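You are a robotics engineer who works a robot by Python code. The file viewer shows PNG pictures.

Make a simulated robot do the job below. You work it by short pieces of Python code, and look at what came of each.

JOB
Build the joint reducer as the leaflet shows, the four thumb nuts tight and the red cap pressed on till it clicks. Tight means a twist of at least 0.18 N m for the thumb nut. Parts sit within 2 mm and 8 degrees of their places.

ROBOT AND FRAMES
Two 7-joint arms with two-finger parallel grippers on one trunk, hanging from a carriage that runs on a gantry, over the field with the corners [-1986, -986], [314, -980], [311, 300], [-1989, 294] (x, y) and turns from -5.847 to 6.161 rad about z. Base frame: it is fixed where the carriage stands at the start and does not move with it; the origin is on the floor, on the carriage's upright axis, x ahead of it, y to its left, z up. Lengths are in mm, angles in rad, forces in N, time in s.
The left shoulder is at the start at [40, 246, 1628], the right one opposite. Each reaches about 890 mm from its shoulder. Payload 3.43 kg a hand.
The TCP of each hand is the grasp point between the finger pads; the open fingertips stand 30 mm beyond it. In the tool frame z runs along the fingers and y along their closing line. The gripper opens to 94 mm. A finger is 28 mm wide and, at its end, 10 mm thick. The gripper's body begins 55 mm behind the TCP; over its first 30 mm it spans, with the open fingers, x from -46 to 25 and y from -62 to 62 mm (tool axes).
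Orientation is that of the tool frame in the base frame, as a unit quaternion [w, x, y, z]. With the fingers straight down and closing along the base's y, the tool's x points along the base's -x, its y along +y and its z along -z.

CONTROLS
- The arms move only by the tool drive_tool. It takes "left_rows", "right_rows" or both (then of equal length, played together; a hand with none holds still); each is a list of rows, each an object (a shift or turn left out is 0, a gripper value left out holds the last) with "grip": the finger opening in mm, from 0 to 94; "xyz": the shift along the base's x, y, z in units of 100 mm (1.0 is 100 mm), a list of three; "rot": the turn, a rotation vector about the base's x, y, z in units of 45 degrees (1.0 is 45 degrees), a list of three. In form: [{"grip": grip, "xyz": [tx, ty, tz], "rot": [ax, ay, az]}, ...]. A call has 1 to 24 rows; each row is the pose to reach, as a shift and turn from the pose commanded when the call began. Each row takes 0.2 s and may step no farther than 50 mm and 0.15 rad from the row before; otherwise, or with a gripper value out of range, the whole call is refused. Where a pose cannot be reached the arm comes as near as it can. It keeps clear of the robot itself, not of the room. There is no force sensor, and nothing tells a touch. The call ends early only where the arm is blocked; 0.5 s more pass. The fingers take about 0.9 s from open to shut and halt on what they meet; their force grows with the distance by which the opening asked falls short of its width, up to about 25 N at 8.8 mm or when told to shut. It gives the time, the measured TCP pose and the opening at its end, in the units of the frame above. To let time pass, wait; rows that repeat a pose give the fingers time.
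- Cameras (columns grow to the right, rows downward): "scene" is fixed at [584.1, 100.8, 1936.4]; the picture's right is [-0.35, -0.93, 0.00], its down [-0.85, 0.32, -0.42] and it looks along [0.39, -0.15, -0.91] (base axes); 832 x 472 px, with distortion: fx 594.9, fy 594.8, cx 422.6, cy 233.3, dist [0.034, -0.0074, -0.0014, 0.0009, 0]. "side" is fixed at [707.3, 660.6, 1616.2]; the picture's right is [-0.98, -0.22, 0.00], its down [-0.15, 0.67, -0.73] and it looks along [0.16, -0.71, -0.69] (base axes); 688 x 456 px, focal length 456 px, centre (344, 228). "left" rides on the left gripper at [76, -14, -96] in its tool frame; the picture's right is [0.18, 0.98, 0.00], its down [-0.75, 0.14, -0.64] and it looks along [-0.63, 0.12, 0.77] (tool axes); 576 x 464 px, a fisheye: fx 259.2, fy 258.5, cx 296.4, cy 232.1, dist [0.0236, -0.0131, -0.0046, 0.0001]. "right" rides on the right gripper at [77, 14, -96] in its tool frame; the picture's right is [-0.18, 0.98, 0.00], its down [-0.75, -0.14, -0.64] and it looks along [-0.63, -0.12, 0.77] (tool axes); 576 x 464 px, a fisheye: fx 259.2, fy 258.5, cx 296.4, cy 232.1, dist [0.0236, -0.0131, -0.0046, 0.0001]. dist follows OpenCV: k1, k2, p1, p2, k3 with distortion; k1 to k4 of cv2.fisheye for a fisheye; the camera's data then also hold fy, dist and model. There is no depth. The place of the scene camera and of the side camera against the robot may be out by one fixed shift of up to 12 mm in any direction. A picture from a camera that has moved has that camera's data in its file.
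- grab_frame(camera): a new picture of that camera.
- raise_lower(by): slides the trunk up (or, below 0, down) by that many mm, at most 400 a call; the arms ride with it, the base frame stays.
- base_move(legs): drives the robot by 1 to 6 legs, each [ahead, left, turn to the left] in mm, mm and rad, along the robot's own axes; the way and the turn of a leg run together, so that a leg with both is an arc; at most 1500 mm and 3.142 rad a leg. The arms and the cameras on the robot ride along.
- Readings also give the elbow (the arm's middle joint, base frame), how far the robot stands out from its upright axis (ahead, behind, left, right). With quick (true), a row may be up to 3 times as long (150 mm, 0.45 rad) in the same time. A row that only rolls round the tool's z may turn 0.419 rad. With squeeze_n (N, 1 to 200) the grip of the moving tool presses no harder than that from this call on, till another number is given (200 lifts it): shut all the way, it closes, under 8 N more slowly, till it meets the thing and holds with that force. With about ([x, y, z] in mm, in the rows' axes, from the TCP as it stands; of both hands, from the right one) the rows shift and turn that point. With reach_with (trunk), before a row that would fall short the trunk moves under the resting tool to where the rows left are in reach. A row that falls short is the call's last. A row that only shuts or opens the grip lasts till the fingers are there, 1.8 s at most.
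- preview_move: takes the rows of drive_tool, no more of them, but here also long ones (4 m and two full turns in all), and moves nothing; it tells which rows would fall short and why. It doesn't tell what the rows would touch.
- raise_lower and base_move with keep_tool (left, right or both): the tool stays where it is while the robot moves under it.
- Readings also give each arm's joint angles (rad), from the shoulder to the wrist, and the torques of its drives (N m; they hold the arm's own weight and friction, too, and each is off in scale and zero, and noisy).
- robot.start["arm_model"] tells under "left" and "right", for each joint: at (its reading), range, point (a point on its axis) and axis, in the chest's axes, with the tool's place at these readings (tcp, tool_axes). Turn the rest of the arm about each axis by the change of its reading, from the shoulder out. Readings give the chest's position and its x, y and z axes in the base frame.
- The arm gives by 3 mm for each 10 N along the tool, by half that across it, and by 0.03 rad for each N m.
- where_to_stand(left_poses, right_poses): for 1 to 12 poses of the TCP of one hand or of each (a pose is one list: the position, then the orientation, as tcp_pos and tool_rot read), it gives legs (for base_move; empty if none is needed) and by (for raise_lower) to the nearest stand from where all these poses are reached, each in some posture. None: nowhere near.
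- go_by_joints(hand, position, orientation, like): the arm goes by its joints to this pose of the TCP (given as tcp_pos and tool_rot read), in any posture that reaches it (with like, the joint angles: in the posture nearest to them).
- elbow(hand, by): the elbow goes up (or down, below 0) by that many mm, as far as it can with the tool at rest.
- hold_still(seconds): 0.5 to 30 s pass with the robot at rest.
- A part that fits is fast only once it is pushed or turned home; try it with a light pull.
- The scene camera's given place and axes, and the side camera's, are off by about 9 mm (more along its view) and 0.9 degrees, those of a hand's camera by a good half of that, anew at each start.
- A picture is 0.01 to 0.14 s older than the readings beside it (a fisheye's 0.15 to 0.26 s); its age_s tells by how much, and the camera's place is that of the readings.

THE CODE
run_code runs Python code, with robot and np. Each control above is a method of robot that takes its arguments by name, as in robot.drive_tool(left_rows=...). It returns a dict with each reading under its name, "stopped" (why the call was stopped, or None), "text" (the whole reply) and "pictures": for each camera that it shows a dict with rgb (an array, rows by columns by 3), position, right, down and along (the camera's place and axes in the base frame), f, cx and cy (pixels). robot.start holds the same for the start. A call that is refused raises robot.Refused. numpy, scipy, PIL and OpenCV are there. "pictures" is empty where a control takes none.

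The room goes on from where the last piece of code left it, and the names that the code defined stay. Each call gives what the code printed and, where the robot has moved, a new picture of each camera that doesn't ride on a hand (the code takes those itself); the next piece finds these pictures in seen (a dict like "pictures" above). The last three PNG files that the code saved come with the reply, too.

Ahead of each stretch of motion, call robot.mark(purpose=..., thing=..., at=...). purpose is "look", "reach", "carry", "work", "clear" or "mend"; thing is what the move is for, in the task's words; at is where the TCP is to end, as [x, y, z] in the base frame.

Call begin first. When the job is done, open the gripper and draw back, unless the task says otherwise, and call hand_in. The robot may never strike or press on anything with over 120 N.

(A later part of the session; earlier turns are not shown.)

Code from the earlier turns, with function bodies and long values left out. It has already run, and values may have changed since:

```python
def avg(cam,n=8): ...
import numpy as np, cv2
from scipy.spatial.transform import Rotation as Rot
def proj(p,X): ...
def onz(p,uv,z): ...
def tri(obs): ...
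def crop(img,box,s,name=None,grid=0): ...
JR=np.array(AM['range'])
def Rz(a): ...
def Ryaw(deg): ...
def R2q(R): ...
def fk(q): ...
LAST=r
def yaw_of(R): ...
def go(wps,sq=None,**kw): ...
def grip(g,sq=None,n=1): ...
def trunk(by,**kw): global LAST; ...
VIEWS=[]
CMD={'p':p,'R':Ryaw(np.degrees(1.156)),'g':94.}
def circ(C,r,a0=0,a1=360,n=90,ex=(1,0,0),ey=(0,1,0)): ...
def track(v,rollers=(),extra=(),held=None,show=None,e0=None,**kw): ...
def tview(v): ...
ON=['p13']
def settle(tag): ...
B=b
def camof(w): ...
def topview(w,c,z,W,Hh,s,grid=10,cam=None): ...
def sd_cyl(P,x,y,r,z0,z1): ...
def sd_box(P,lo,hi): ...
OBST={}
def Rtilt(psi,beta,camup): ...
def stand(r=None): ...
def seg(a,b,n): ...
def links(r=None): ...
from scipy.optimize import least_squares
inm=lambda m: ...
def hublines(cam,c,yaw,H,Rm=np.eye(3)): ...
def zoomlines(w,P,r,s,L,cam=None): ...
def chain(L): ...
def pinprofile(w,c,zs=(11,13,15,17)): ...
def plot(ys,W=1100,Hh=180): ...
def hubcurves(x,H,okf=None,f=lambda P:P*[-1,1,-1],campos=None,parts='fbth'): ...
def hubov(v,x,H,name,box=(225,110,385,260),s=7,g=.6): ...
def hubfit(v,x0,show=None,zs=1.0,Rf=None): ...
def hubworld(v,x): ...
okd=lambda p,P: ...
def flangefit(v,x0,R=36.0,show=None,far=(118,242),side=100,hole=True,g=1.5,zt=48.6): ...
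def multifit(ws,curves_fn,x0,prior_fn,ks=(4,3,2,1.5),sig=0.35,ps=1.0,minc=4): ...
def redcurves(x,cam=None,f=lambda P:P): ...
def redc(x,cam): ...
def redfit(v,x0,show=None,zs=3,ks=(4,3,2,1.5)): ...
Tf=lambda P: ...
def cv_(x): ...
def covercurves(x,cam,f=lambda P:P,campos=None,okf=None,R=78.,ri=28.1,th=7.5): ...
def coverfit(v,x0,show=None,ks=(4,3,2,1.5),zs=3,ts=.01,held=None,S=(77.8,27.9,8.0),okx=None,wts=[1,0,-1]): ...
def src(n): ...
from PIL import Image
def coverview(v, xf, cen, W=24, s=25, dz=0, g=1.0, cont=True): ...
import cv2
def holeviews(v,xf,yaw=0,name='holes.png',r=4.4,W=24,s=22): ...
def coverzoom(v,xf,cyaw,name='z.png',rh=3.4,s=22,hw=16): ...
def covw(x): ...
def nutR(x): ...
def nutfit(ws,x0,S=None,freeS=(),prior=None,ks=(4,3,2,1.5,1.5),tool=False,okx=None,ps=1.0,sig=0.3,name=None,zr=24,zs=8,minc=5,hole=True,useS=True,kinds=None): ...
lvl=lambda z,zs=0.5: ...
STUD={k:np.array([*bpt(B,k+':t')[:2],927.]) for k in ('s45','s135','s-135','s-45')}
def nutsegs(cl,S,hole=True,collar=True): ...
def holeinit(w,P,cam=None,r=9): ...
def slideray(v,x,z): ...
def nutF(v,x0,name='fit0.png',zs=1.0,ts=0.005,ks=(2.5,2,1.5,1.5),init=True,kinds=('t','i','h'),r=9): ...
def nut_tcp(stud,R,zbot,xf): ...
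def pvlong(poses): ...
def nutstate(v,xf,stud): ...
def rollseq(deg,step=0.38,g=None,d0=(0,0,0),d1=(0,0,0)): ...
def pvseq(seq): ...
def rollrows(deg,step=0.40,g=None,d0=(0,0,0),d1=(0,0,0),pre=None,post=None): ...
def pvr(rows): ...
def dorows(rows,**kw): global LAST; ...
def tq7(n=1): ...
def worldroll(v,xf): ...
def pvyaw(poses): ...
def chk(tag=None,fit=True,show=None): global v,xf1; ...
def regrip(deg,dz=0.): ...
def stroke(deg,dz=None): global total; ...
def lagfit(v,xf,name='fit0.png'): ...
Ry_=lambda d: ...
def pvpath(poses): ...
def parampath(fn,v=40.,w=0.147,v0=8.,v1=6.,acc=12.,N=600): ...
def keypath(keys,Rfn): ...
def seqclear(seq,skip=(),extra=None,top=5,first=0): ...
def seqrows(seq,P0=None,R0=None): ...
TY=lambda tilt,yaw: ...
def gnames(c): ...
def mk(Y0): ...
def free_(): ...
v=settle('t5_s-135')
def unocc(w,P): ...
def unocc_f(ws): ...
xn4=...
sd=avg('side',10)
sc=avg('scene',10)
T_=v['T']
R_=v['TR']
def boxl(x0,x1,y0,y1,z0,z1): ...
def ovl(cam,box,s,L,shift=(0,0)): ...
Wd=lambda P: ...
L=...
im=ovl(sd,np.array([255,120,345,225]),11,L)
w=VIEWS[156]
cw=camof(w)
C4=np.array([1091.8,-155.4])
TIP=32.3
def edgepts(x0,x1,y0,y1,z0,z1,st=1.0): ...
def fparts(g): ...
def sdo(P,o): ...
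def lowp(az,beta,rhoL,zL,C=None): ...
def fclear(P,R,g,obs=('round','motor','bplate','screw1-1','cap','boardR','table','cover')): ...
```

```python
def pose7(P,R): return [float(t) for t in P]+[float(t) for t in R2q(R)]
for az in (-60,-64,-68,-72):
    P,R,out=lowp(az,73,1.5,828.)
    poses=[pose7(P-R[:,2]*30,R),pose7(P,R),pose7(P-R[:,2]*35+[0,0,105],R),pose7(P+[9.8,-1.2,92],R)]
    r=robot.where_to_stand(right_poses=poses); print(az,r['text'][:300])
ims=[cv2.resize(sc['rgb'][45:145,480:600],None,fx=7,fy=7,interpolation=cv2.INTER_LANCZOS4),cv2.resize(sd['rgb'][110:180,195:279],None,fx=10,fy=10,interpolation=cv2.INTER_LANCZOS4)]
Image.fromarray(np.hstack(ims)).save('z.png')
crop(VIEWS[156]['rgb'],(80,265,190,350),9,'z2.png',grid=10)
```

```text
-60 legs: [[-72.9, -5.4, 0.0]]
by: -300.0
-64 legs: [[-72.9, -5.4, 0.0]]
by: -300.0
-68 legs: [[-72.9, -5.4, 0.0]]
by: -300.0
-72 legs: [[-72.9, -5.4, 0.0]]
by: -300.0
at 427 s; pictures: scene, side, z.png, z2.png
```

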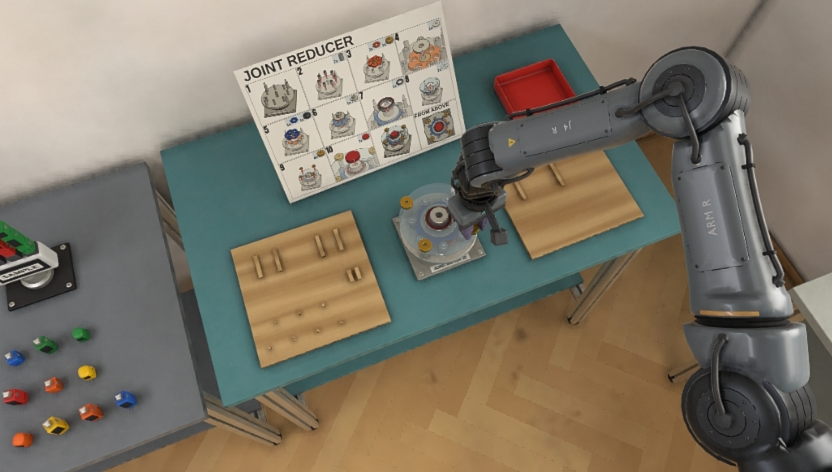

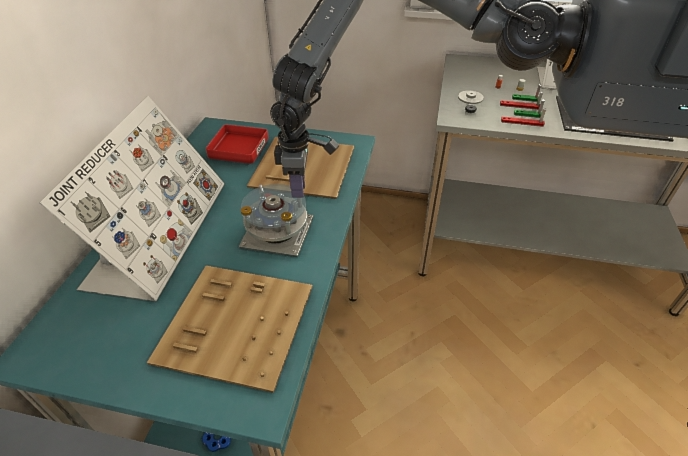

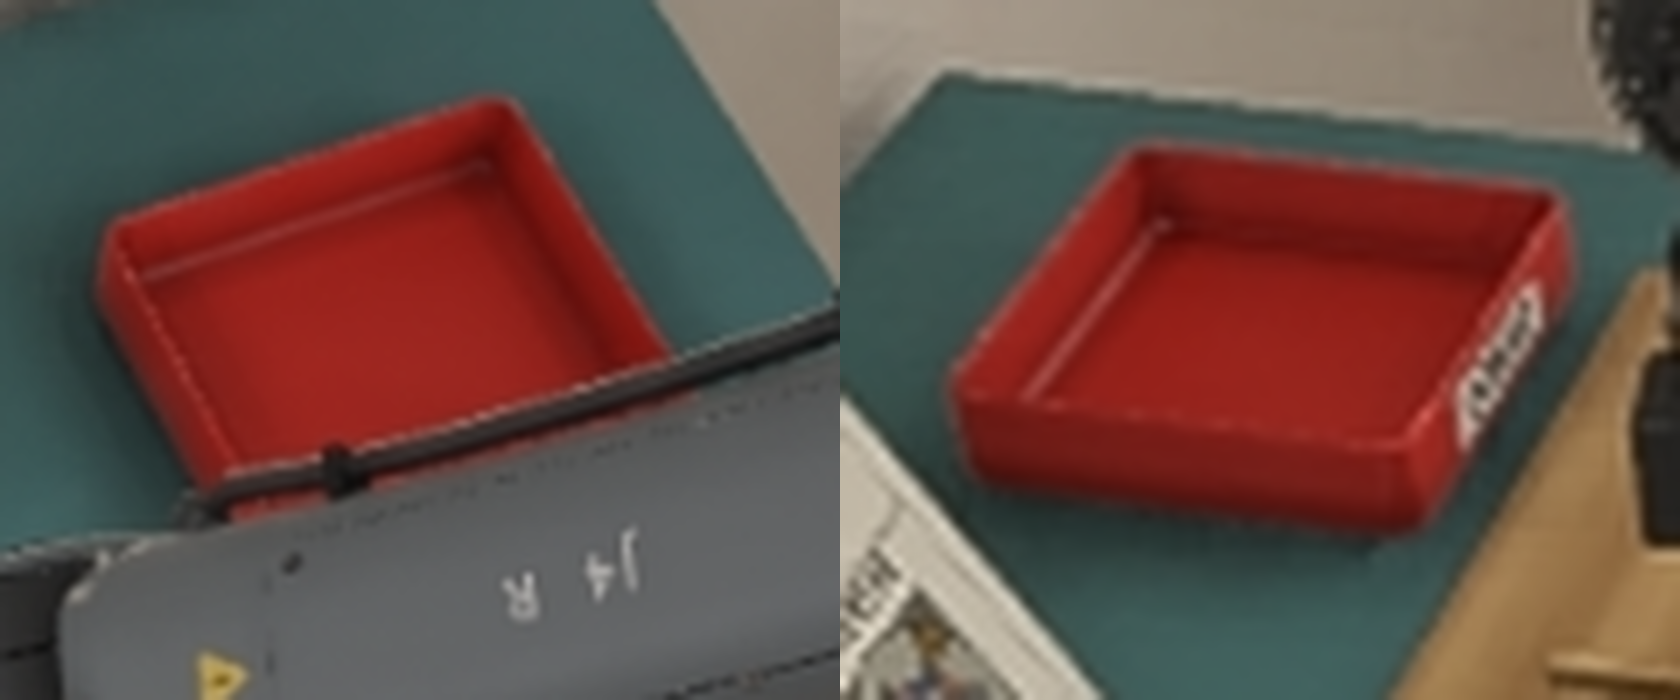

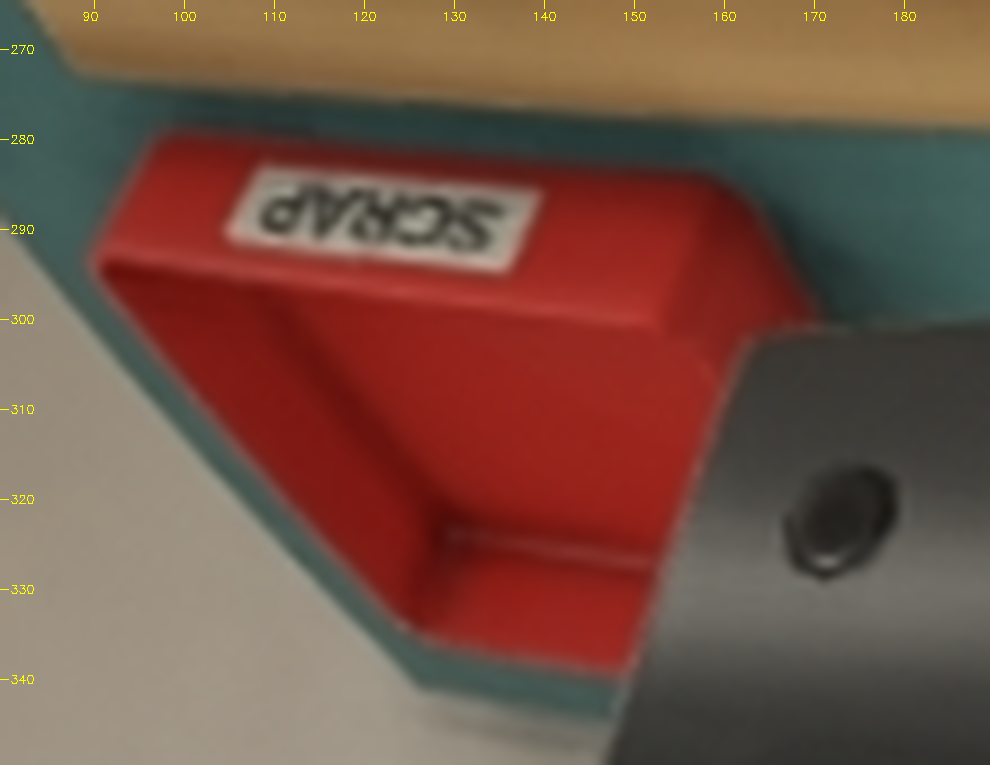

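```python
cw=camof(VIEWS[156]); print(tri([(cw,np.array([154.5,300.8])),(sd,np.array([251.7-0.6,154.2+0.3]))]))
print(onz(cw,np.array([161,284.5]),819),onz(cw,np.array([97,279.5]),819), [onz(cw,np.array([154.5,300.8]),z).round() for z in (850,855,860,865)])
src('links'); print(fk(np.array(LAST['right_joint angles'])))
print(JR)
```

```text
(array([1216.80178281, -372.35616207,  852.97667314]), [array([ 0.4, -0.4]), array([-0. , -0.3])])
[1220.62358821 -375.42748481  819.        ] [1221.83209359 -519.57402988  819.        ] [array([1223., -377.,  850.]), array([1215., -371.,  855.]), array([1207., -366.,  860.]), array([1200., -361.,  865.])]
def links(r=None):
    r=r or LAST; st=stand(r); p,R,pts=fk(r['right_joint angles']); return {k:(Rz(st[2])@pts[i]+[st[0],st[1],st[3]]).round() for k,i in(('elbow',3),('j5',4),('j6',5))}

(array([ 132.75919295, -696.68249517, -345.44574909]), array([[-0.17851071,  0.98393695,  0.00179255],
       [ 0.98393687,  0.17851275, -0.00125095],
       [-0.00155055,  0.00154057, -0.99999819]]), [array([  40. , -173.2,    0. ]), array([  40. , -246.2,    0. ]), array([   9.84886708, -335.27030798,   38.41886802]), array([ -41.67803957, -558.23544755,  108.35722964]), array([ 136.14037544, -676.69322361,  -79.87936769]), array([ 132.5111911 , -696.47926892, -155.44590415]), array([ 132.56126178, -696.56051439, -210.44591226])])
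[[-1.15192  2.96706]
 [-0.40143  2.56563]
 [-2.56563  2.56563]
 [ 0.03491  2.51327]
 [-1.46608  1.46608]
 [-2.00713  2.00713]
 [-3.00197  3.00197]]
at 427 s; pictures: none, as the robot has not moved
```

```python
OBST['scrap']=('box',[1215,-525,816],[1375,-370,856])
def worldlinks(q,st):
    p,R,pts=fk(q); M=Rz(st[2]); o=np.array([st[0],st[1],st[3]]); return M@p+o,M@R,[M@t+o for t in pts]
def ikm(P,R,st,q0,wm=1.0):
    def res(q):
        p,Rr,pts=worldlinks(q,st)
        mg=np.minimum(q-JR[:,0],JR[:,1]-q)
        return np.r_[p-P,200*Rot.from_matrix(Rr@R.T).as_rotvec(),wm*np.maximum(0,0.45-mg),0.02*(q-q0)]
    so=least_squares(res,np.clip(q0,JR[:,0]+.01,JR[:,1]-.01),bounds=(JR[:,0],JR[:,1])); q=so.x
    p,Rr,pts=worldlinks(q,st); mg=np.minimum(q-JR[:,0],JR[:,1]-q)
    return q,np.linalg.norm(so.fun[:6]),mg,pts
qs=[np.array([0.5,1.9,-1.2,0.9,-0.3,0.3,0.]),np.array([1.5,1.6,-2.0,0.7,0.5,1.0,0.]),np.array([1.5,1.6,-1.6,0.7,-0.8,-1.0,0.])]
P,R,out=lowp(-62,73,1.25,828.); Pp=P-R[:,2]*30
for cz in (1150,1100,1050,1000):
    for cy,hd in ((-365,90),(-450,90),(-365,80),(-365,100)):
        st=(311.,cy,np.radians(hd),cz); best=None
        for q0 in qs:
            q,e,mg,pts=ikm(Pp,R,st,q0)
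            sc_=e+np.maximum(0,0.45-mg).sum()*0.3
            if pts[3][2]>950 and (best is None or sc_<best[0]): best=(sc_,q,e,mg,pts)
        if best: print(cz,cy,hd,'err',round(best[2],1),'q',best[1].round(2),'minmargin',best[3].min().round(2),best[3].argmin()+1,'elbow',best[4][3].round(),'j5',best[4][4].round())
```

```text
1150 -365 90 err 4.0 q [ 2.02  1.95 -2.57  0.63 -0.17  1.63 -2.25] minmargin 0.0 3 elbow [ 878. -412. 1079.] j5 [1136. -377.  963.]
1150 -450 90 err 0.0 q [-0.7   1.26  0.2   0.55  0.2   1.57 -1.86] minmargin 0.43 6 elbow [ 882. -450. 1056.] j5 [1134. -395.  937.]
1150 -365 80 err 0.0 q [-0.54  1.34  0.    0.63  0.04  1.59 -2.04] minmargin 0.42 6 elbow [ 883. -438. 1069.] j5 [1137. -388.  948.]
1150 -365 100 err 3.2 q [ 2.05  2.11 -2.57  0.39  0.03  1.81 -2.1 ] minmargin 0.0 3 elbow [ 864. -357. 1054.] j5 [1128. -371.  948.]
1100 -365 90 err 0.0 q [ 1.75  1.96 -2.26  0.73 -0.28  1.63 -2.29] minmargin 0.3 3 elbow [ 880. -425. 1062.] j5 [1143. -376.  963.]
1100 -450 90 err 0.0 q [ 1.92  1.85 -2.35  0.72 -0.31  1.52 -2.25] minmargin 0.21 3 elbow [ 889. -470. 1055.] j5 [1145. -386.  963.]
1100 -365 80 err 0.0 q [ 1.98  1.76 -2.46  0.78 -0.26  1.55 -2.23] minmargin 0.11 3 elbow [ 886. -457. 1060.] j5 [1143. -384.  961.]
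1100 -365 100 err 0.0 q [ 1.77  2.14 -2.3   0.59 -0.07  1.75 -2.13] minmargin 0.25 6 elbow [ 867. -385. 1047.] j5 [1134. -374.  950.]
1050 -365 90 err 0.0 q [ 1.58  2.04 -2.07  0.87  0.03  1.6  -1.94] minmargin 0.41 6 elbow [ 872. -452. 1034.] j5 [1135. -391.  941.]
1050 -450 90 err 0.0 q [ 1.65  1.91 -2.12  0.86  0.14  1.48 -1.79] minmargin 0.45 3 elbow [ 885. -497. 1026.] j5 [1137. -403.  933.]
1050 -365 80 err 0.0 q [ 1.63  1.82 -2.12  0.9   0.16  1.52 -1.8 ] minmargin 0.45 3 elbow [ 881. -481. 1030.] j5 [1136. -400.  933.]
1050 -365 100 err 0.0 q [ 1.58  2.19 -2.09  0.73 -0.13  1.72 -2.11] minmargin 0.28 6 elbow [ 863. -405. 1032.] j5 [1134. -377.  950.]
1000 -365 90 err 0.0 q [ 1.44  2.08 -1.88  0.93  0.04  1.6  -1.86] minmargin 0.41 6 elbow [ 868. -464. 1009.] j5 [1134. -394.  936.]
1000 -450 90 err 0.0 q [ 1.48  1.94 -1.94  0.9   0.34  1.48 -1.55] minmargin 0.52 6 elbow [ 884. -506.  997.] j5 [1138. -409.  915.]
1000 -365 80 err 0.0 q [ 1.43  1.85 -1.89  0.94  0.36  1.53 -1.55] minmargin 0.48 6 elbow [ 878. -490. 1000.] j5 [1136. -406.  915.]
1000 -365 100 err 0.0 q [ 1.44  2.23 -1.93  0.8  -0.23  1.72 -2.13] minmargin 0.28 6 elbow [ 860. -415. 1013.] j5 [1135. -376.  951.]
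at 427 s; pictures: none, as the robot has not moved
```

```python
CMD['R']=Ryaw(yaw_of(CMD['R'])); y0=yaw_of(CMD['R']); p0=CMD['p'].copy(); print(y0,p0,stand())
AZ=-62; BE=73
P,R,out=lowp(AZ,BE,1.25,828.); Pp=P-R[:,2]*30
axis=np.cross([0,0,1],-out)  # tilt axis
TL=lambda beta,yaw:Rot.from_rotvec(np.cross(-out,[0,0,1])*np.radians(beta)).as_matrix()@Ryaw(yaw)
print(np.abs(TL(BE,AZ+360)-R).max())
st0=stand()
for D in (180,210,240,270):
    st=(st0[0],st0[1],st0[2],st0[3]-D)
    q,e,mg,pts=ikm(Pp,R,st,np.array([1.6,2.0,-2.1,0.7,-0.1,1.6,-2.1])); print(D,round(e,1),q.round(2),mg.min().round(2),pts[3].round(),pts[4].round())
    up=np.array([0,0,D])
    keys=[[0,*p0,40,0,y0],[1.2,*(p0+[0,0,30]),40,0,y0+20],[6,1060,-190,1030+0.15*D,36,15,y0+140],[10,*(Pp+up+[-10,0,10]),33,52,260],[12,*(Pp+up+[0,0,10]),32,BE,AZ+360]]
    seq=parampath(keypath(keys,TL))
    rows=seqrows(seq[2::3]+[seq[-1],(Pp+up,R,32),(P+up,R,32),(Pp+up,R,0),(Pp+up+[0,0,105],R,0),(P+up+[9.8,-1.2,110],R,0),(P+up+[9.8,-1.2,90],R,0)])
    print(len(seq)); pvr(rows)
```

```text
10.000000000000046 [1004.63949203 -157.21987045  951.08827239] (306.5, -292.0, np.float64(1.5756962875791283), 1296.3)
5.266850159244812e-16
180 0.0 [ 1.9   2.01 -2.47  0.54 -0.03  1.81 -2.14] 0.09 [ 868. -361. 1052.] [1133. -370.  949.]
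36
19 every row is in reach
210 0.0 [ 1.72  2.04 -2.28  0.65 -0.09  1.78 -2.16] 0.23 [ 866. -376. 1047.] [1134. -371.  951.]
36
19 every row is in reach
240 0.0 [ 1.61  2.08 -2.14  0.73 -0.04  1.76 -2.06] 0.25 [ 862. -390. 1034.] [1132. -376.  945.]
36
19 every row is in reach
270 0.0 [ 1.52  2.11 -2.03  0.79 -0.    1.75 -1.98] 0.26 [ 858. -400. 1020.] [1131. -379.  940.]
36
19 every row is in reach
at 427 s; pictures: scene, side
```

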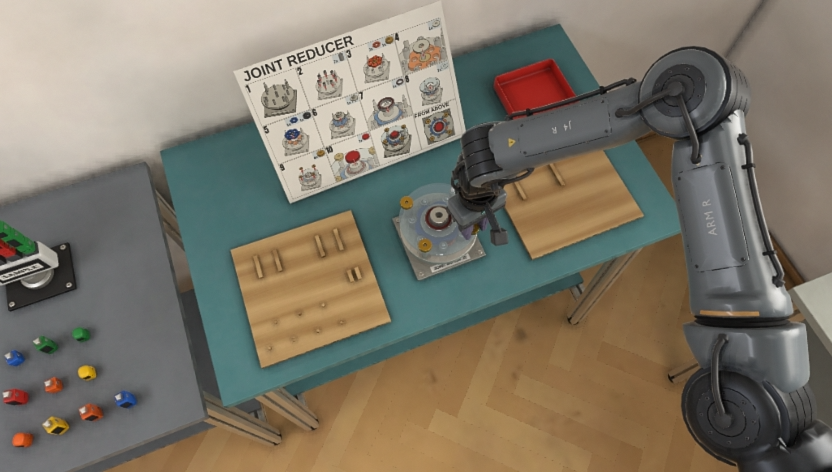

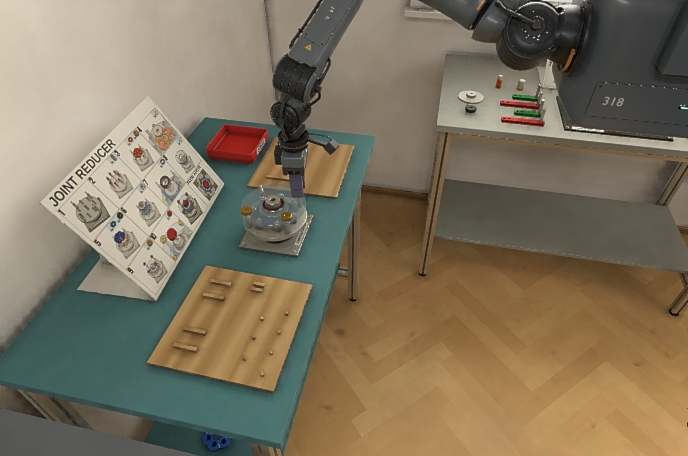

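```python
D=220; up=np.array([0,0,D]); Pq=P-R[:,2]*45+[0,0,12]
keys=[[0,*p0,40,0,y0],[1.2,*(p0+[0,0,30]),40,0,y0+20],[6,1062,-185,1045,36,15,y0+140],[10,*(Pq+up+[-14,4,-4]),33,52,255],[12,*(Pq+up),32,BE,AZ+360]]
seq=parampath(keypath(keys,TL),w=0.149); print(len(seq),seqclear(seq,skip=('nut-135',)))
print(seqclear([(Pq+[0,0,z],R,32) for z in range(0,221,10)]))
ok=pvr(seqrows(seq[1::2]+[seq[-1],(P+up,R,32)]))
def doseq(seq,**kw):
    n=int(np.ceil(len(seq)/24)); sz=int(np.ceil(len(seq)/n))
    for i in range(0,len(seq),sz):
        r=dorows(seqrows(seq[i:i+sz]),**kw)
        if r['stopped']: break
    return r
```

```text
36 [(17.7, 0, 'finger', 's-135stud'), (19.9, 0, 'finger', 'cover'), (27.1, 0, 'finger', 'bear'), (29.8, 0, 'finger', 'boss'), (30.9, 0, 'finger', 's-135')]
[(13.8, 0, 'wrist', 'scrap'), (20.7, 3, 'finger', 'cover'), (21.7, 0, 'body', 'boardR'), (22.0, 0, 'finger', 'round'), (22.5, 0, 'finger', 'cap')]
20 every row is in reach
at 427 s; pictures: scene, side
```

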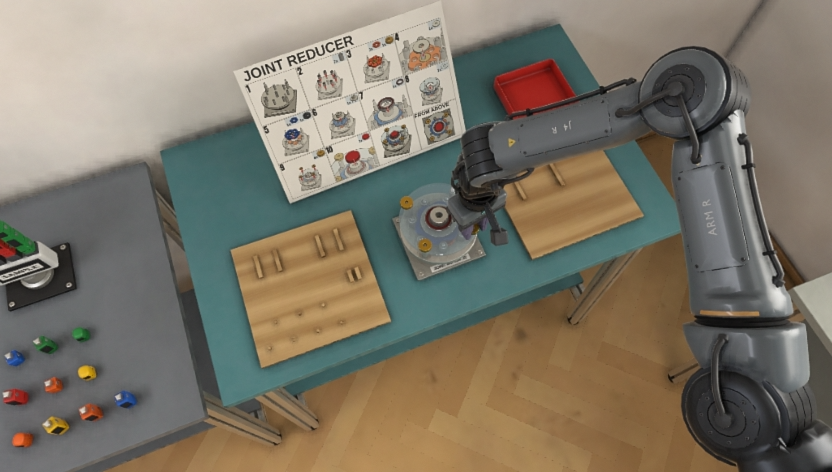

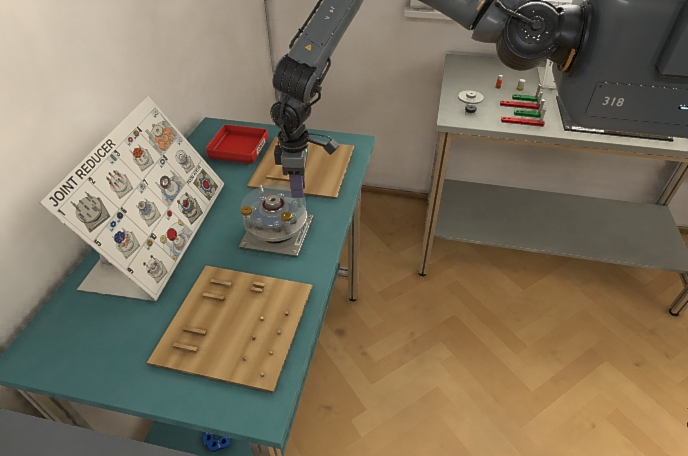

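```python
robot.mark(purpose='clear',thing='thumb nut',at=[float(p0[0]),float(p0[1]),float(p0[2]+30)])
r=grip(40)
robot.mark(purpose='reach',thing='thumb nut',at=[float(a) for a in P])
r=doseq(seq)
print(links(), np.abs(CMD['R']-R).max())
sd=avg('side',6); sc=avg('scene',6)
Wc=links()['j6']
ims=[]
for c in (sd,sc):
    u=proj(c,Wc); x0,y0_=int(u[0])-70,max(0,int(u[1])-70); im=cv2.resize(c['rgb'][y0_:y0_+140,x0:x0+140],None,fx=6,fy=6,interpolation=cv2.INTER_LANCZOS4)
    rr=50/np.linalg.norm(Wc-c['position'])*c['f']/((Wc-c['position'])@np.array(c['along'])/np.linalg.norm(Wc-c['position']))
    cv2.circle(im,tuple(((u-[x0,y0_]+.5)*6).astype(int)),int(rr*6),(0,255,0),1); ims.append(im)
Image.fromarray(np.hstack(ims)).save('z.png')
```

```text
[1 rows] t 427.9 tcp [1003.  -155.7  950.6] err [-1.6  1.5 -0.5] rerr [ 0.    -0.002  0.002] gap 40.6 q [ 0.67  2.07 -1.49  1.75 -0.77  0.26  2.78] tq [0.49, 15.93, 5.48, -2.68, 0.14, 0.05, 0.15] chest 1296.3 
[18 rows] t 432.0 tcp [1064.5 -187.9 1049.4] err [-1.5 -0.7  0.2] rerr [ 0.001 -0.002  0.008] gap 36.5 q [ 0.34  2.26 -1.57  1.56 -0.11  0.83  0.32] tq [-0.74, 20.21, 2.9, -6.17, 0.66, 0.14, 0.15] chest 1296.3 
[18 rows] t 436.0 tcp [1123.7 -218.1 1095.7] err [-1.5  0.1 -0.3] rerr [ 0.008 -0.002 -0.006] gap 32.3 q [ 1.88  2.07 -2.29  0.56  0.44  1.87 -1.6 ] tq [-5.64, -7.65, 5.09, -2.22, 1.11, 0.01, 0.11] chest 1297.8 
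{'elbow': array([ 861., -378., 1234.]), 'j5': array([1131., -393., 1145.]), 'j6': array([1208., -379., 1150.])} 6.469294595842564e-16
at 436 s; pictures: scene, side, z.png
```

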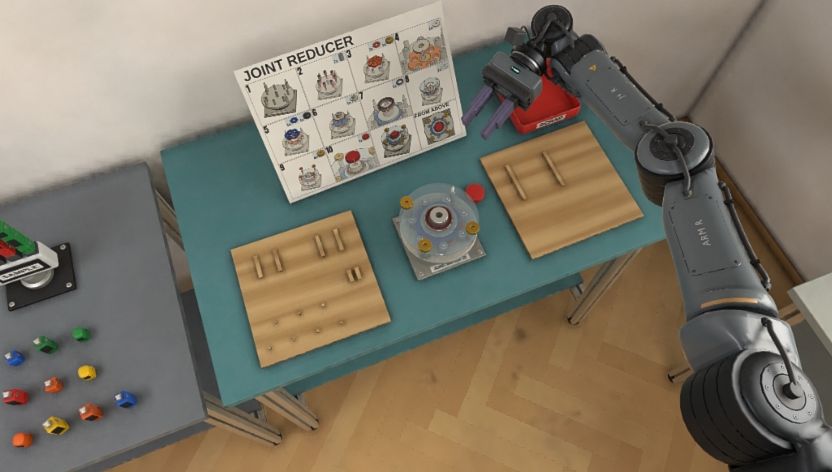

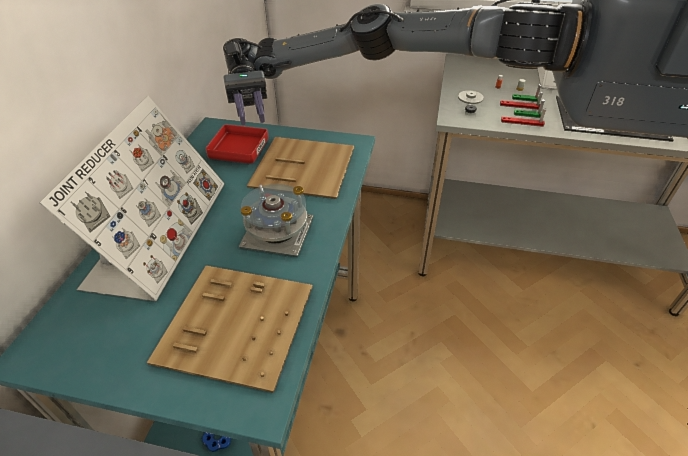

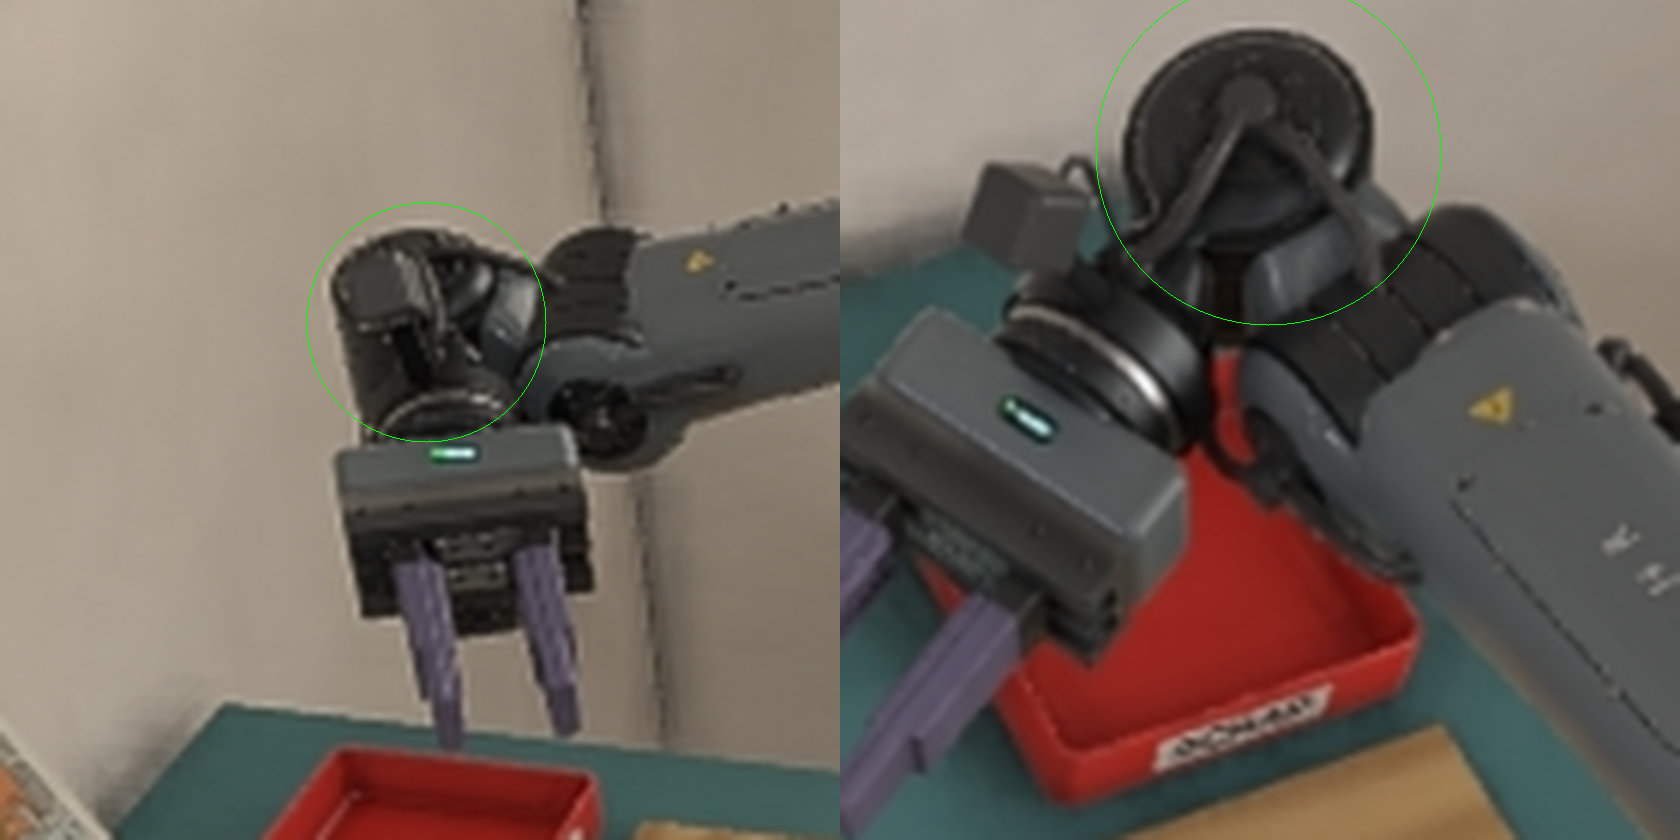

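```python
r=trunk(-220)
print(CMD['p'],Pq,links())
v=settle('pre_n4')
Image.fromarray(v['rgb']).resize((1152,928),Image.LANCZOS).save('cur.png')
track(v,rollers=ON,show='trk.png'); print((v['T']-CMD['p']).round(2),Rot.from_matrix(v['TR']@CMD['R'].T).as_rotvec().round(4))
```

```text
trunk t 439.2 tcp [1124.1 -217.9  876.1] err [-1.1  0.3  0.1] rerr [ 0.004 -0.001 -0.003] gap 32.3 q [ 1.86  2.08 -2.27  0.57  0.44  1.87 -1.6 ] tq [-5.54, -7.31, 4.95, -2.72, 0.95, 0.03, 0.05] chest 1074.5 
[1125.1696414  -218.15916772  875.98859936] [1125.1696414  -218.15916772  875.98859936] {'elbow': array([ 861., -379., 1014.]), 'j5': array([1131., -392.,  925.]), 'j6': array([1207., -378.,  930.])}
look pre_n4 157 n 4 of 5 tcp [1123.46 -217.47  876.2 ] err [-1.71  0.69  0.21] [ 0.0014 -0.0006 -0.0063]
track pre_n4 e [ 2.14 -2.5  -1.3 ] [-0.0001 -0.0018 -0.0021] n 272 med 0.3 tool [1125.59 -219.97  874.91]
[ 0.42 -1.81 -1.08] [ 0.0013 -0.0025 -0.0084]
at 440 s; pictures: scene, side, cur.png, trk.png
```

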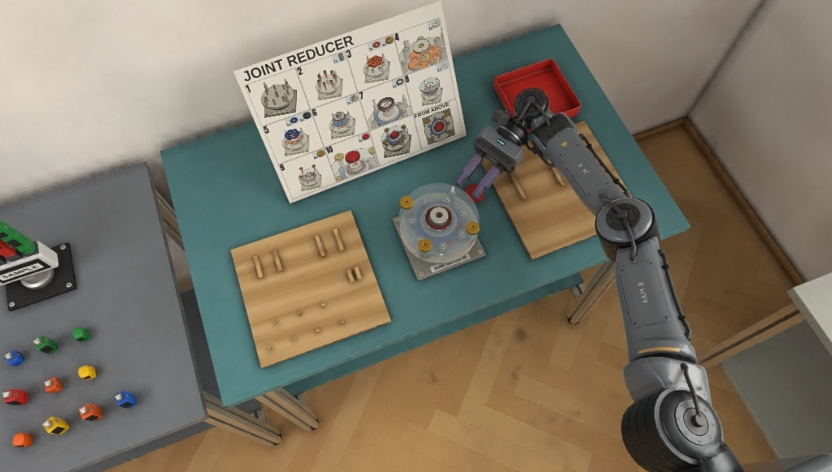

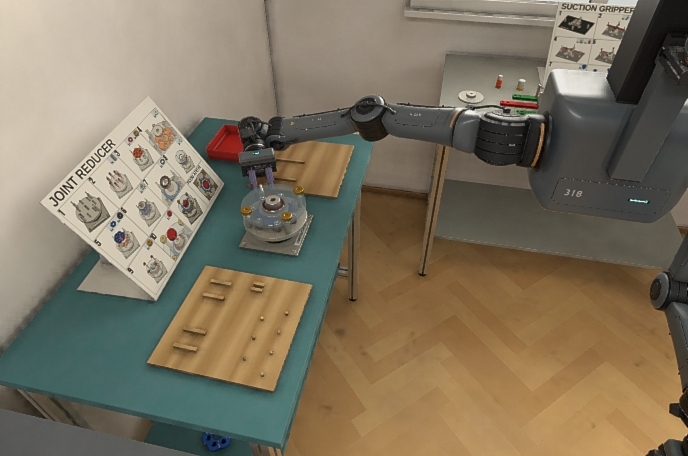

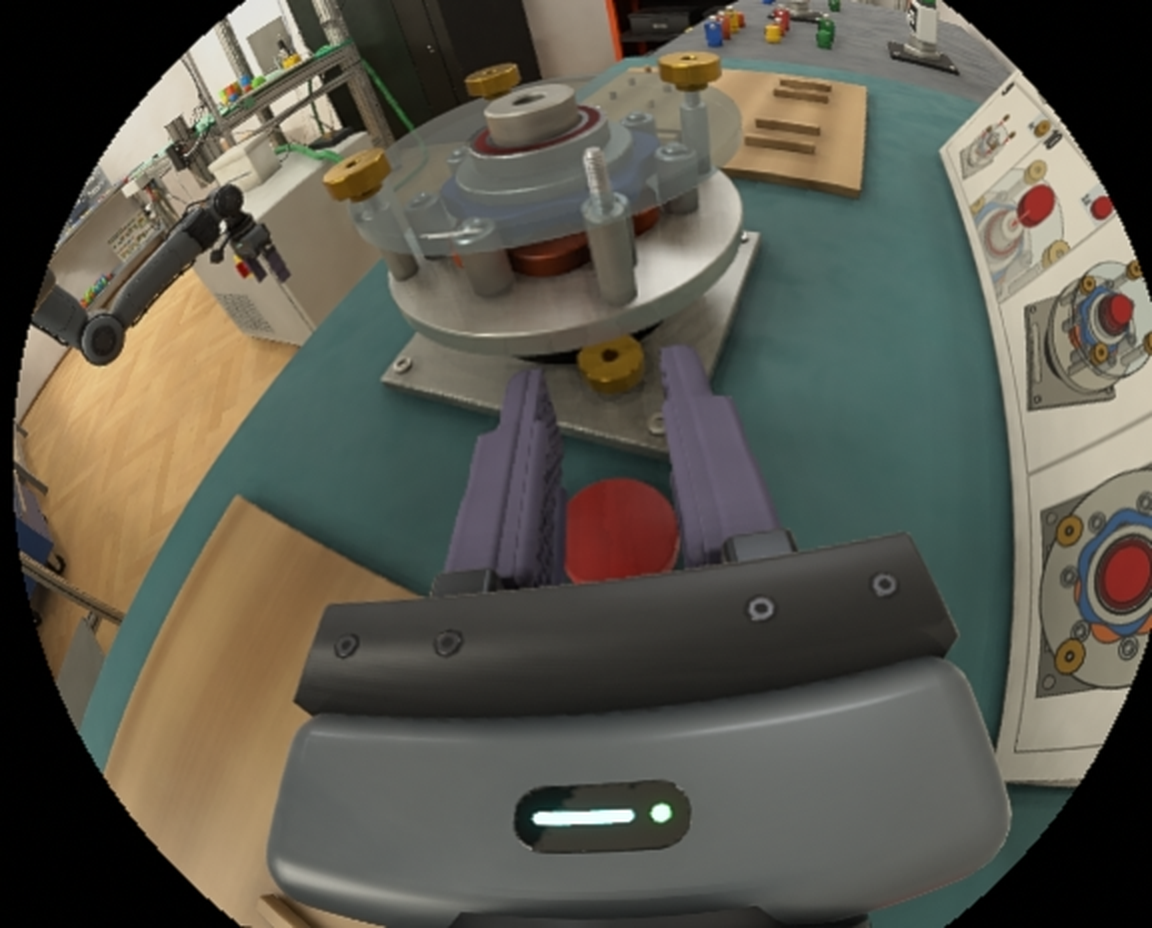

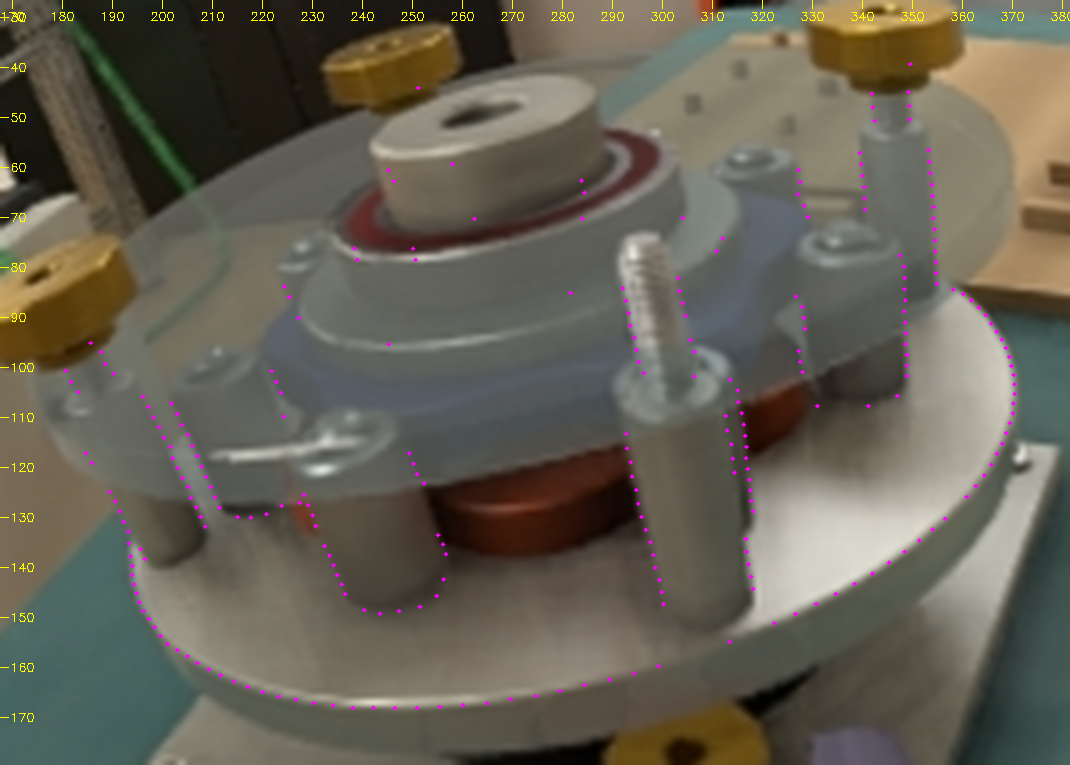

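```python
for roll in (0,0.26):
    xn4b,_=nutfit([v],np.r_[xn4[:5],roll],prior=lvl(841.1,0.3),name='fit0.png',ks=(3,2,1.5,1.5),okx=dict(f=unocc_f([v])),kinds=('t','b','v','c','cs','h'),zr=26,zs=14,minc=3)
def lowov(v,g,name='z.png',box=(225,140,375,240),s=10,xn=None):
    cam=camof(v); w_=dict(v); im=np.clip(255*(v['rgbf']/255)**0.7,0,255).astype(np.uint8)
    im=cv2.resize(im[box[1]:box[3],box[0]:box[2]],None,fx=s,fy=s,interpolation=cv2.INTER_CUBIC)
    def dr(P,col,c=cam):
        q=(proj(c,P)-box[:2]+.5)*s; cv2.polylines(im,[np.round(q).astype(np.int32)],False,col,1,cv2.LINE_AA)
    dr(circ(np.array([B[0],B[1],863.3]),78,-130,10),(0,255,0)); dr(circ(np.array([B[0],B[1],873.1]),78,-130,10),(0,255,0)); dr(circ(np.array([B[0],B[1],827]),46.7,-130,10),(0,255,255))
    dr(np.vstack([seg([B[0]-75,B[1]-75,827],[B[0]+75,B[1]-75,827],30),seg([B[0]+75,B[1]-75,827],[B[0]+75,B[1]+75,827],30)]),(0,255,255))
    tv=tview(v)
    for sg in (1,-1):
        for l in boxl(-14,14,sg*g/2,sg*(g/2+10),4,TIP): dr(np.linspace(l[0],l[1],8),(255,0,255),tv)
    if xn is not None: dr(circ(xn[:3],13,n=40),(255,255,0))
    Image.fromarray(im).save(name)
lowov(v,32.3,xn=xn4b)
```

```text
nutfit n 45 rms 0.68 c [1092.19 -155.57  841.1 ] tilt [0.02 0.04] roll -2.1 sg [0.16 0.24 0.29] [0.28 0.28 2.28] {}
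nutfit n 44 rms 0.73 c [1092.19 -155.58  841.07] tilt [0.03 0.05] roll 0.9 sg [0.17 0.24 0.29] [0.28 0.28 2.59] {}
at 440 s; pictures: fit0.png, z.png
```

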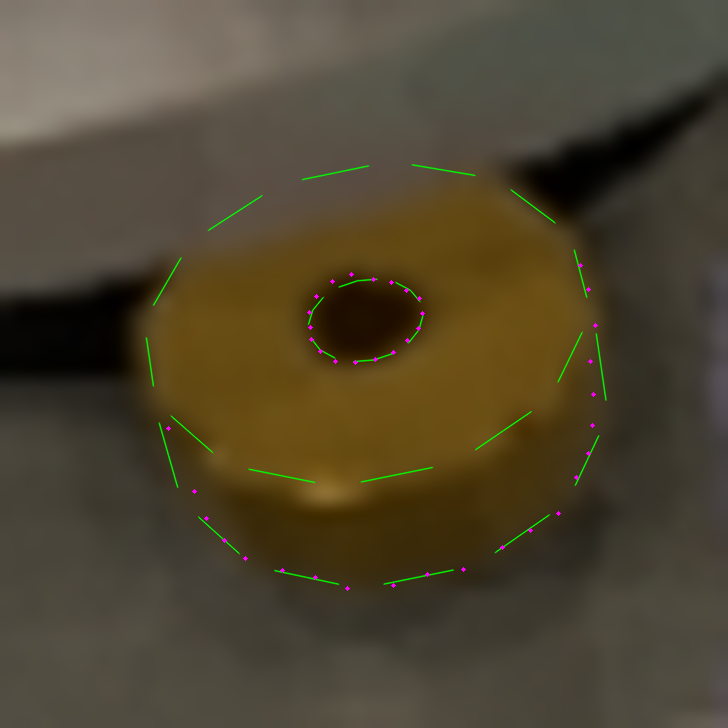

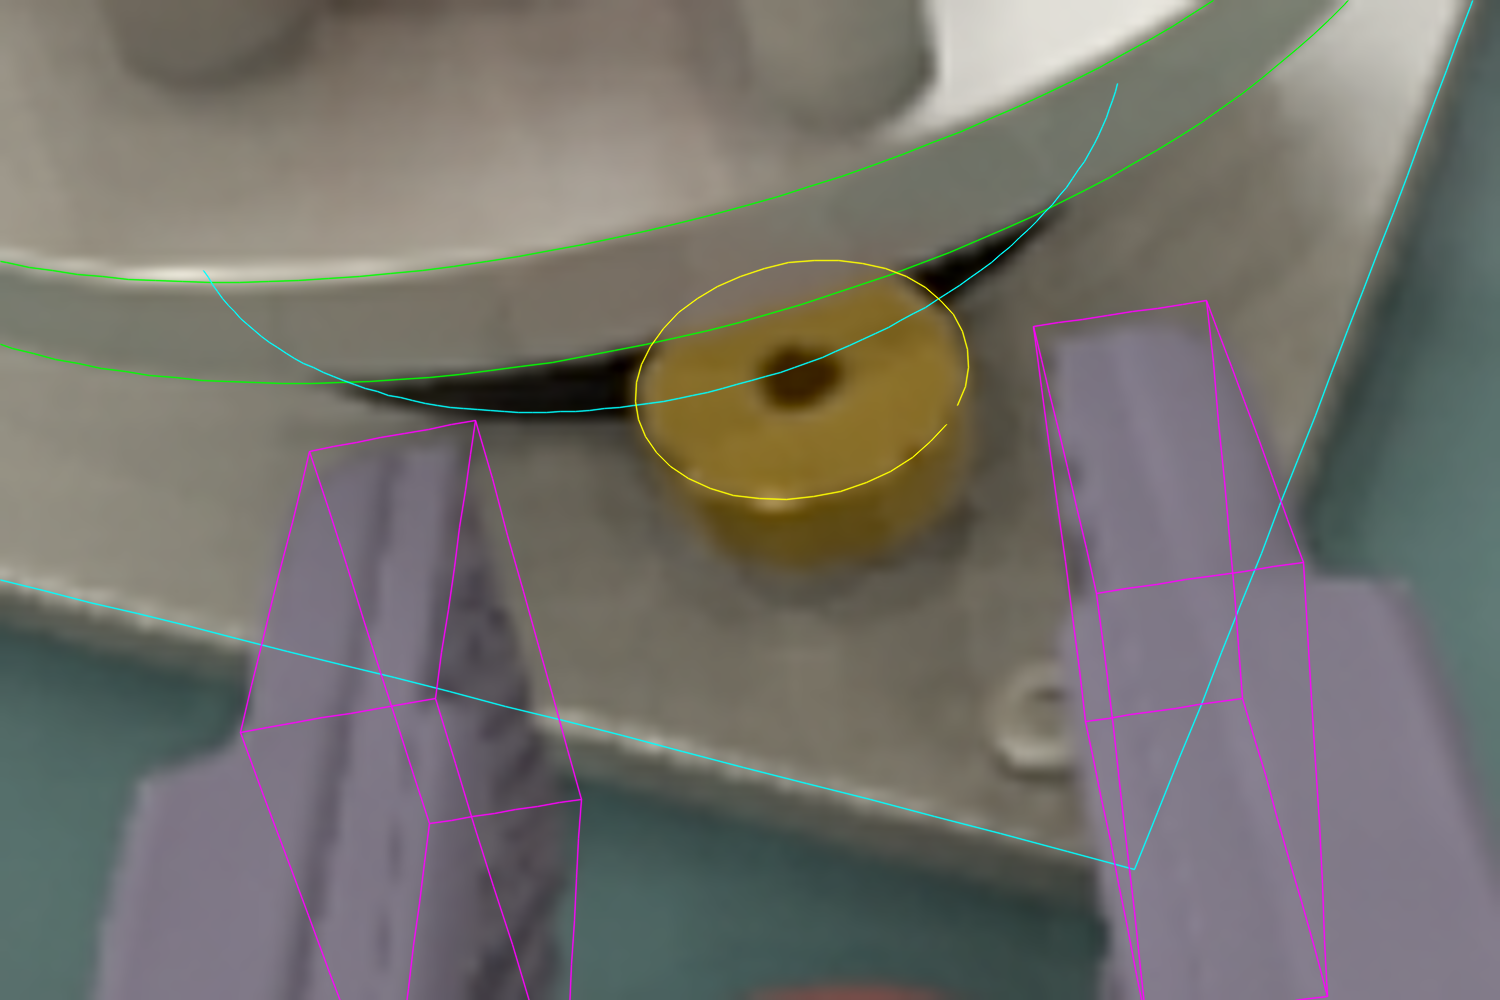

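```python
cam=camof(v); box=np.array([150,15,375,115]); s=7
im=cv2.resize(v['rgb'][box[1]:box[3],box[0]:box[2]],None,fx=s,fy=s,interpolation=cv2.INTER_CUBIC)
def dr(P,col):
    for q in (proj(cam,P)-box[:2]+.5)*s: cv2.circle(im,tuple(np.round(q).astype(int)),1,col,-1)
dr(circ(np.array([B[0],B[1],928.]),17.5,n=60),(0,255,0)); dr(circ(np.array([B[0],B[1],914.7]),17.5,-150,30,n=30),(255,0,255))
for k in STUD:
    if k!='s-45':
        dr(circ(np.array([*STUD[k][:2],928.5]),13,n=40),(0,255,0)); dr(circ(np.array([*STUD[k][:2],914.3]),7,-150,30,n=16),(255,0,255))
dr(circ(np.array([*STUD['s-45'][:2],927]),2.3,n=16),(0,255,0)); dr(circ(np.array([*STUD['s-45'][:2],906]),6,n=24),(255,0,255))
Image.fromarray(im).save('z.png')
```

```text
at 440 s; pictures: z.png
```

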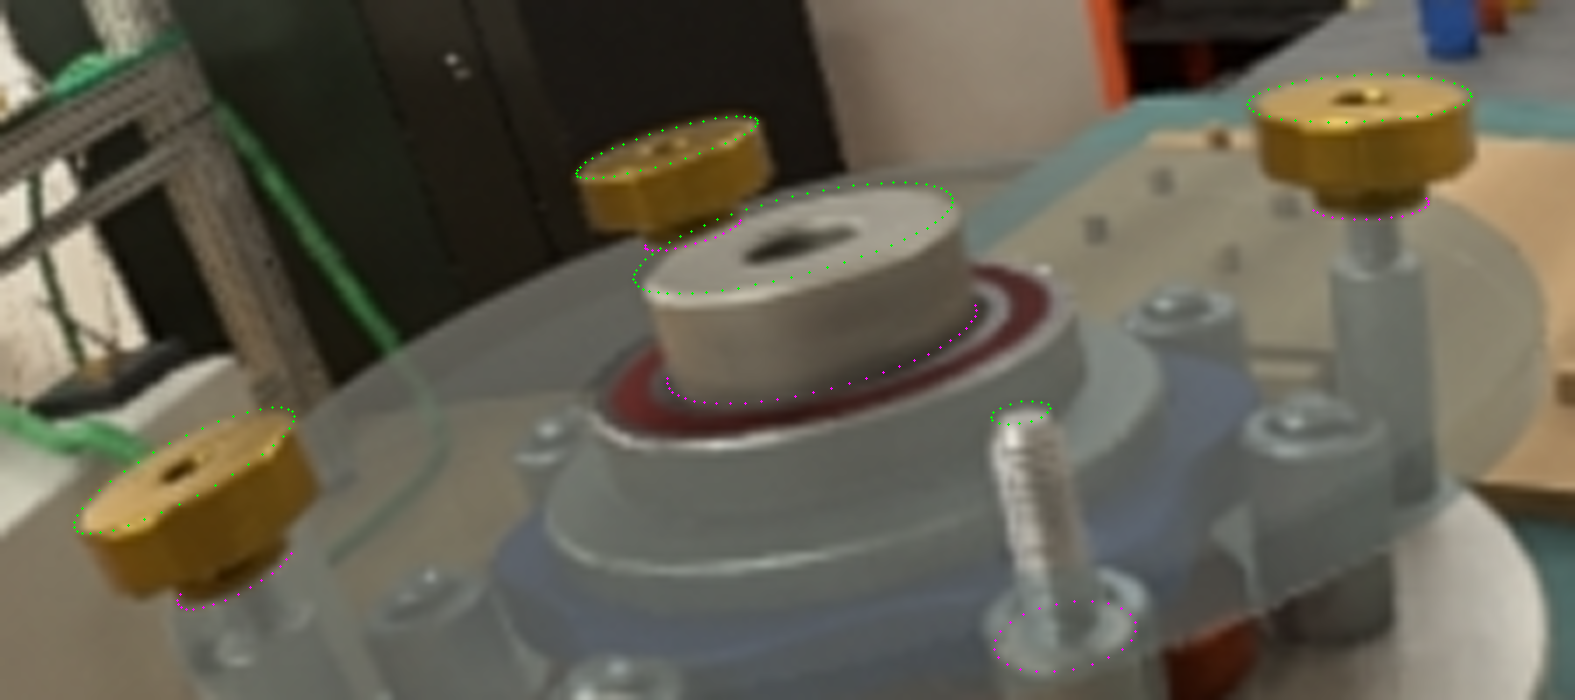

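```python
C4=np.array([1092.1,-155.5]); OBST['n4']=('cyl',C4[0],C4[1],13.2,827,841.2)
P,R,out=lowp(AZ,BE,1.4,828.2); lat=np.cross([0,0,1],out)
def lowstate(v,g=32):
    T,Rr=v['T'],v['TR']; L=T+Rr@[-14,0,TIP]; d=L-[*C4,0]; tip=T+Rr@[0,0,TIP]
    e=R.T@(tip-(P+R@[0,0,TIP]))
    print('L: rho %.2f lat %.2f z %.2f'%(d@out,d@lat,L[2]),'tip err (x_t up,y_t,z_t in)',e.round(2),'rot',Rot.from_matrix(R.T@Rr).as_rotvec().round(4),fclear(T,Rr,g),'tool-cmd',(T-CMD['p']).round(2))
    return e
e=lowstate(v)
want=np.array([-1.5,0,-33.]); dt=want-e
mid=CMD['p']+R@(dt*[0.75,0.8,0.3])
r=go([dict(p=mid,R=CMD['R'],v=8,r=4),dict(p=CMD['p']+R@dt,R=Rz(0.006)@CMD['R'],v=6)])
v=settle('near_n4'); track(v,rollers=ON); e=lowstate(v); lowov(v,32.3,xn=np.r_[C4,841.1])
```

```text
L: rho 45.86 lat -0.41 z 852.07 tip err (x_t up,y_t,z_t in) [  9.83  -0.41 -49.49] rot [-0.0088  0.     -0.0002] {} tool-cmd [ 0.42 -1.81 -1.08]
[4 rows] t 440.9 tcp [1118.4 -205.9  861.1] err [-1.3  1.1  0.8] rerr [ 0.005 -0.004 -0.003] gap 32.3 q [ 1.83  2.08 -2.3   0.63  0.37  1.81 -1.69] tq [-5.14, -5.72, 5.07, -2.24, 1.16, 0.15, 0.14] chest 1073.0 
look near_n4 158 n 4 of 5 tcp [1120.23 -207.17  861.93] err [ 0.55 -0.21  1.6 ] [ 0.0023 -0.0033 -0.0015]
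track near_n4 e [ 0.16 -0.79 -1.55] [-0.0006 -0.0007 -0.0012] n 297 med 0.3 tool [1120.4  -207.96  860.38]
L: rho 32.81 lat 0.37 z 837.53 tip err (x_t up,y_t,z_t in) [ -0.26   0.29 -32.77] rot [ 0.0019 -0.0004 -0.0052] {} tool-cmd [ 0.71 -0.99  0.05]
at 441 s; pictures: scene, side, z.png
```

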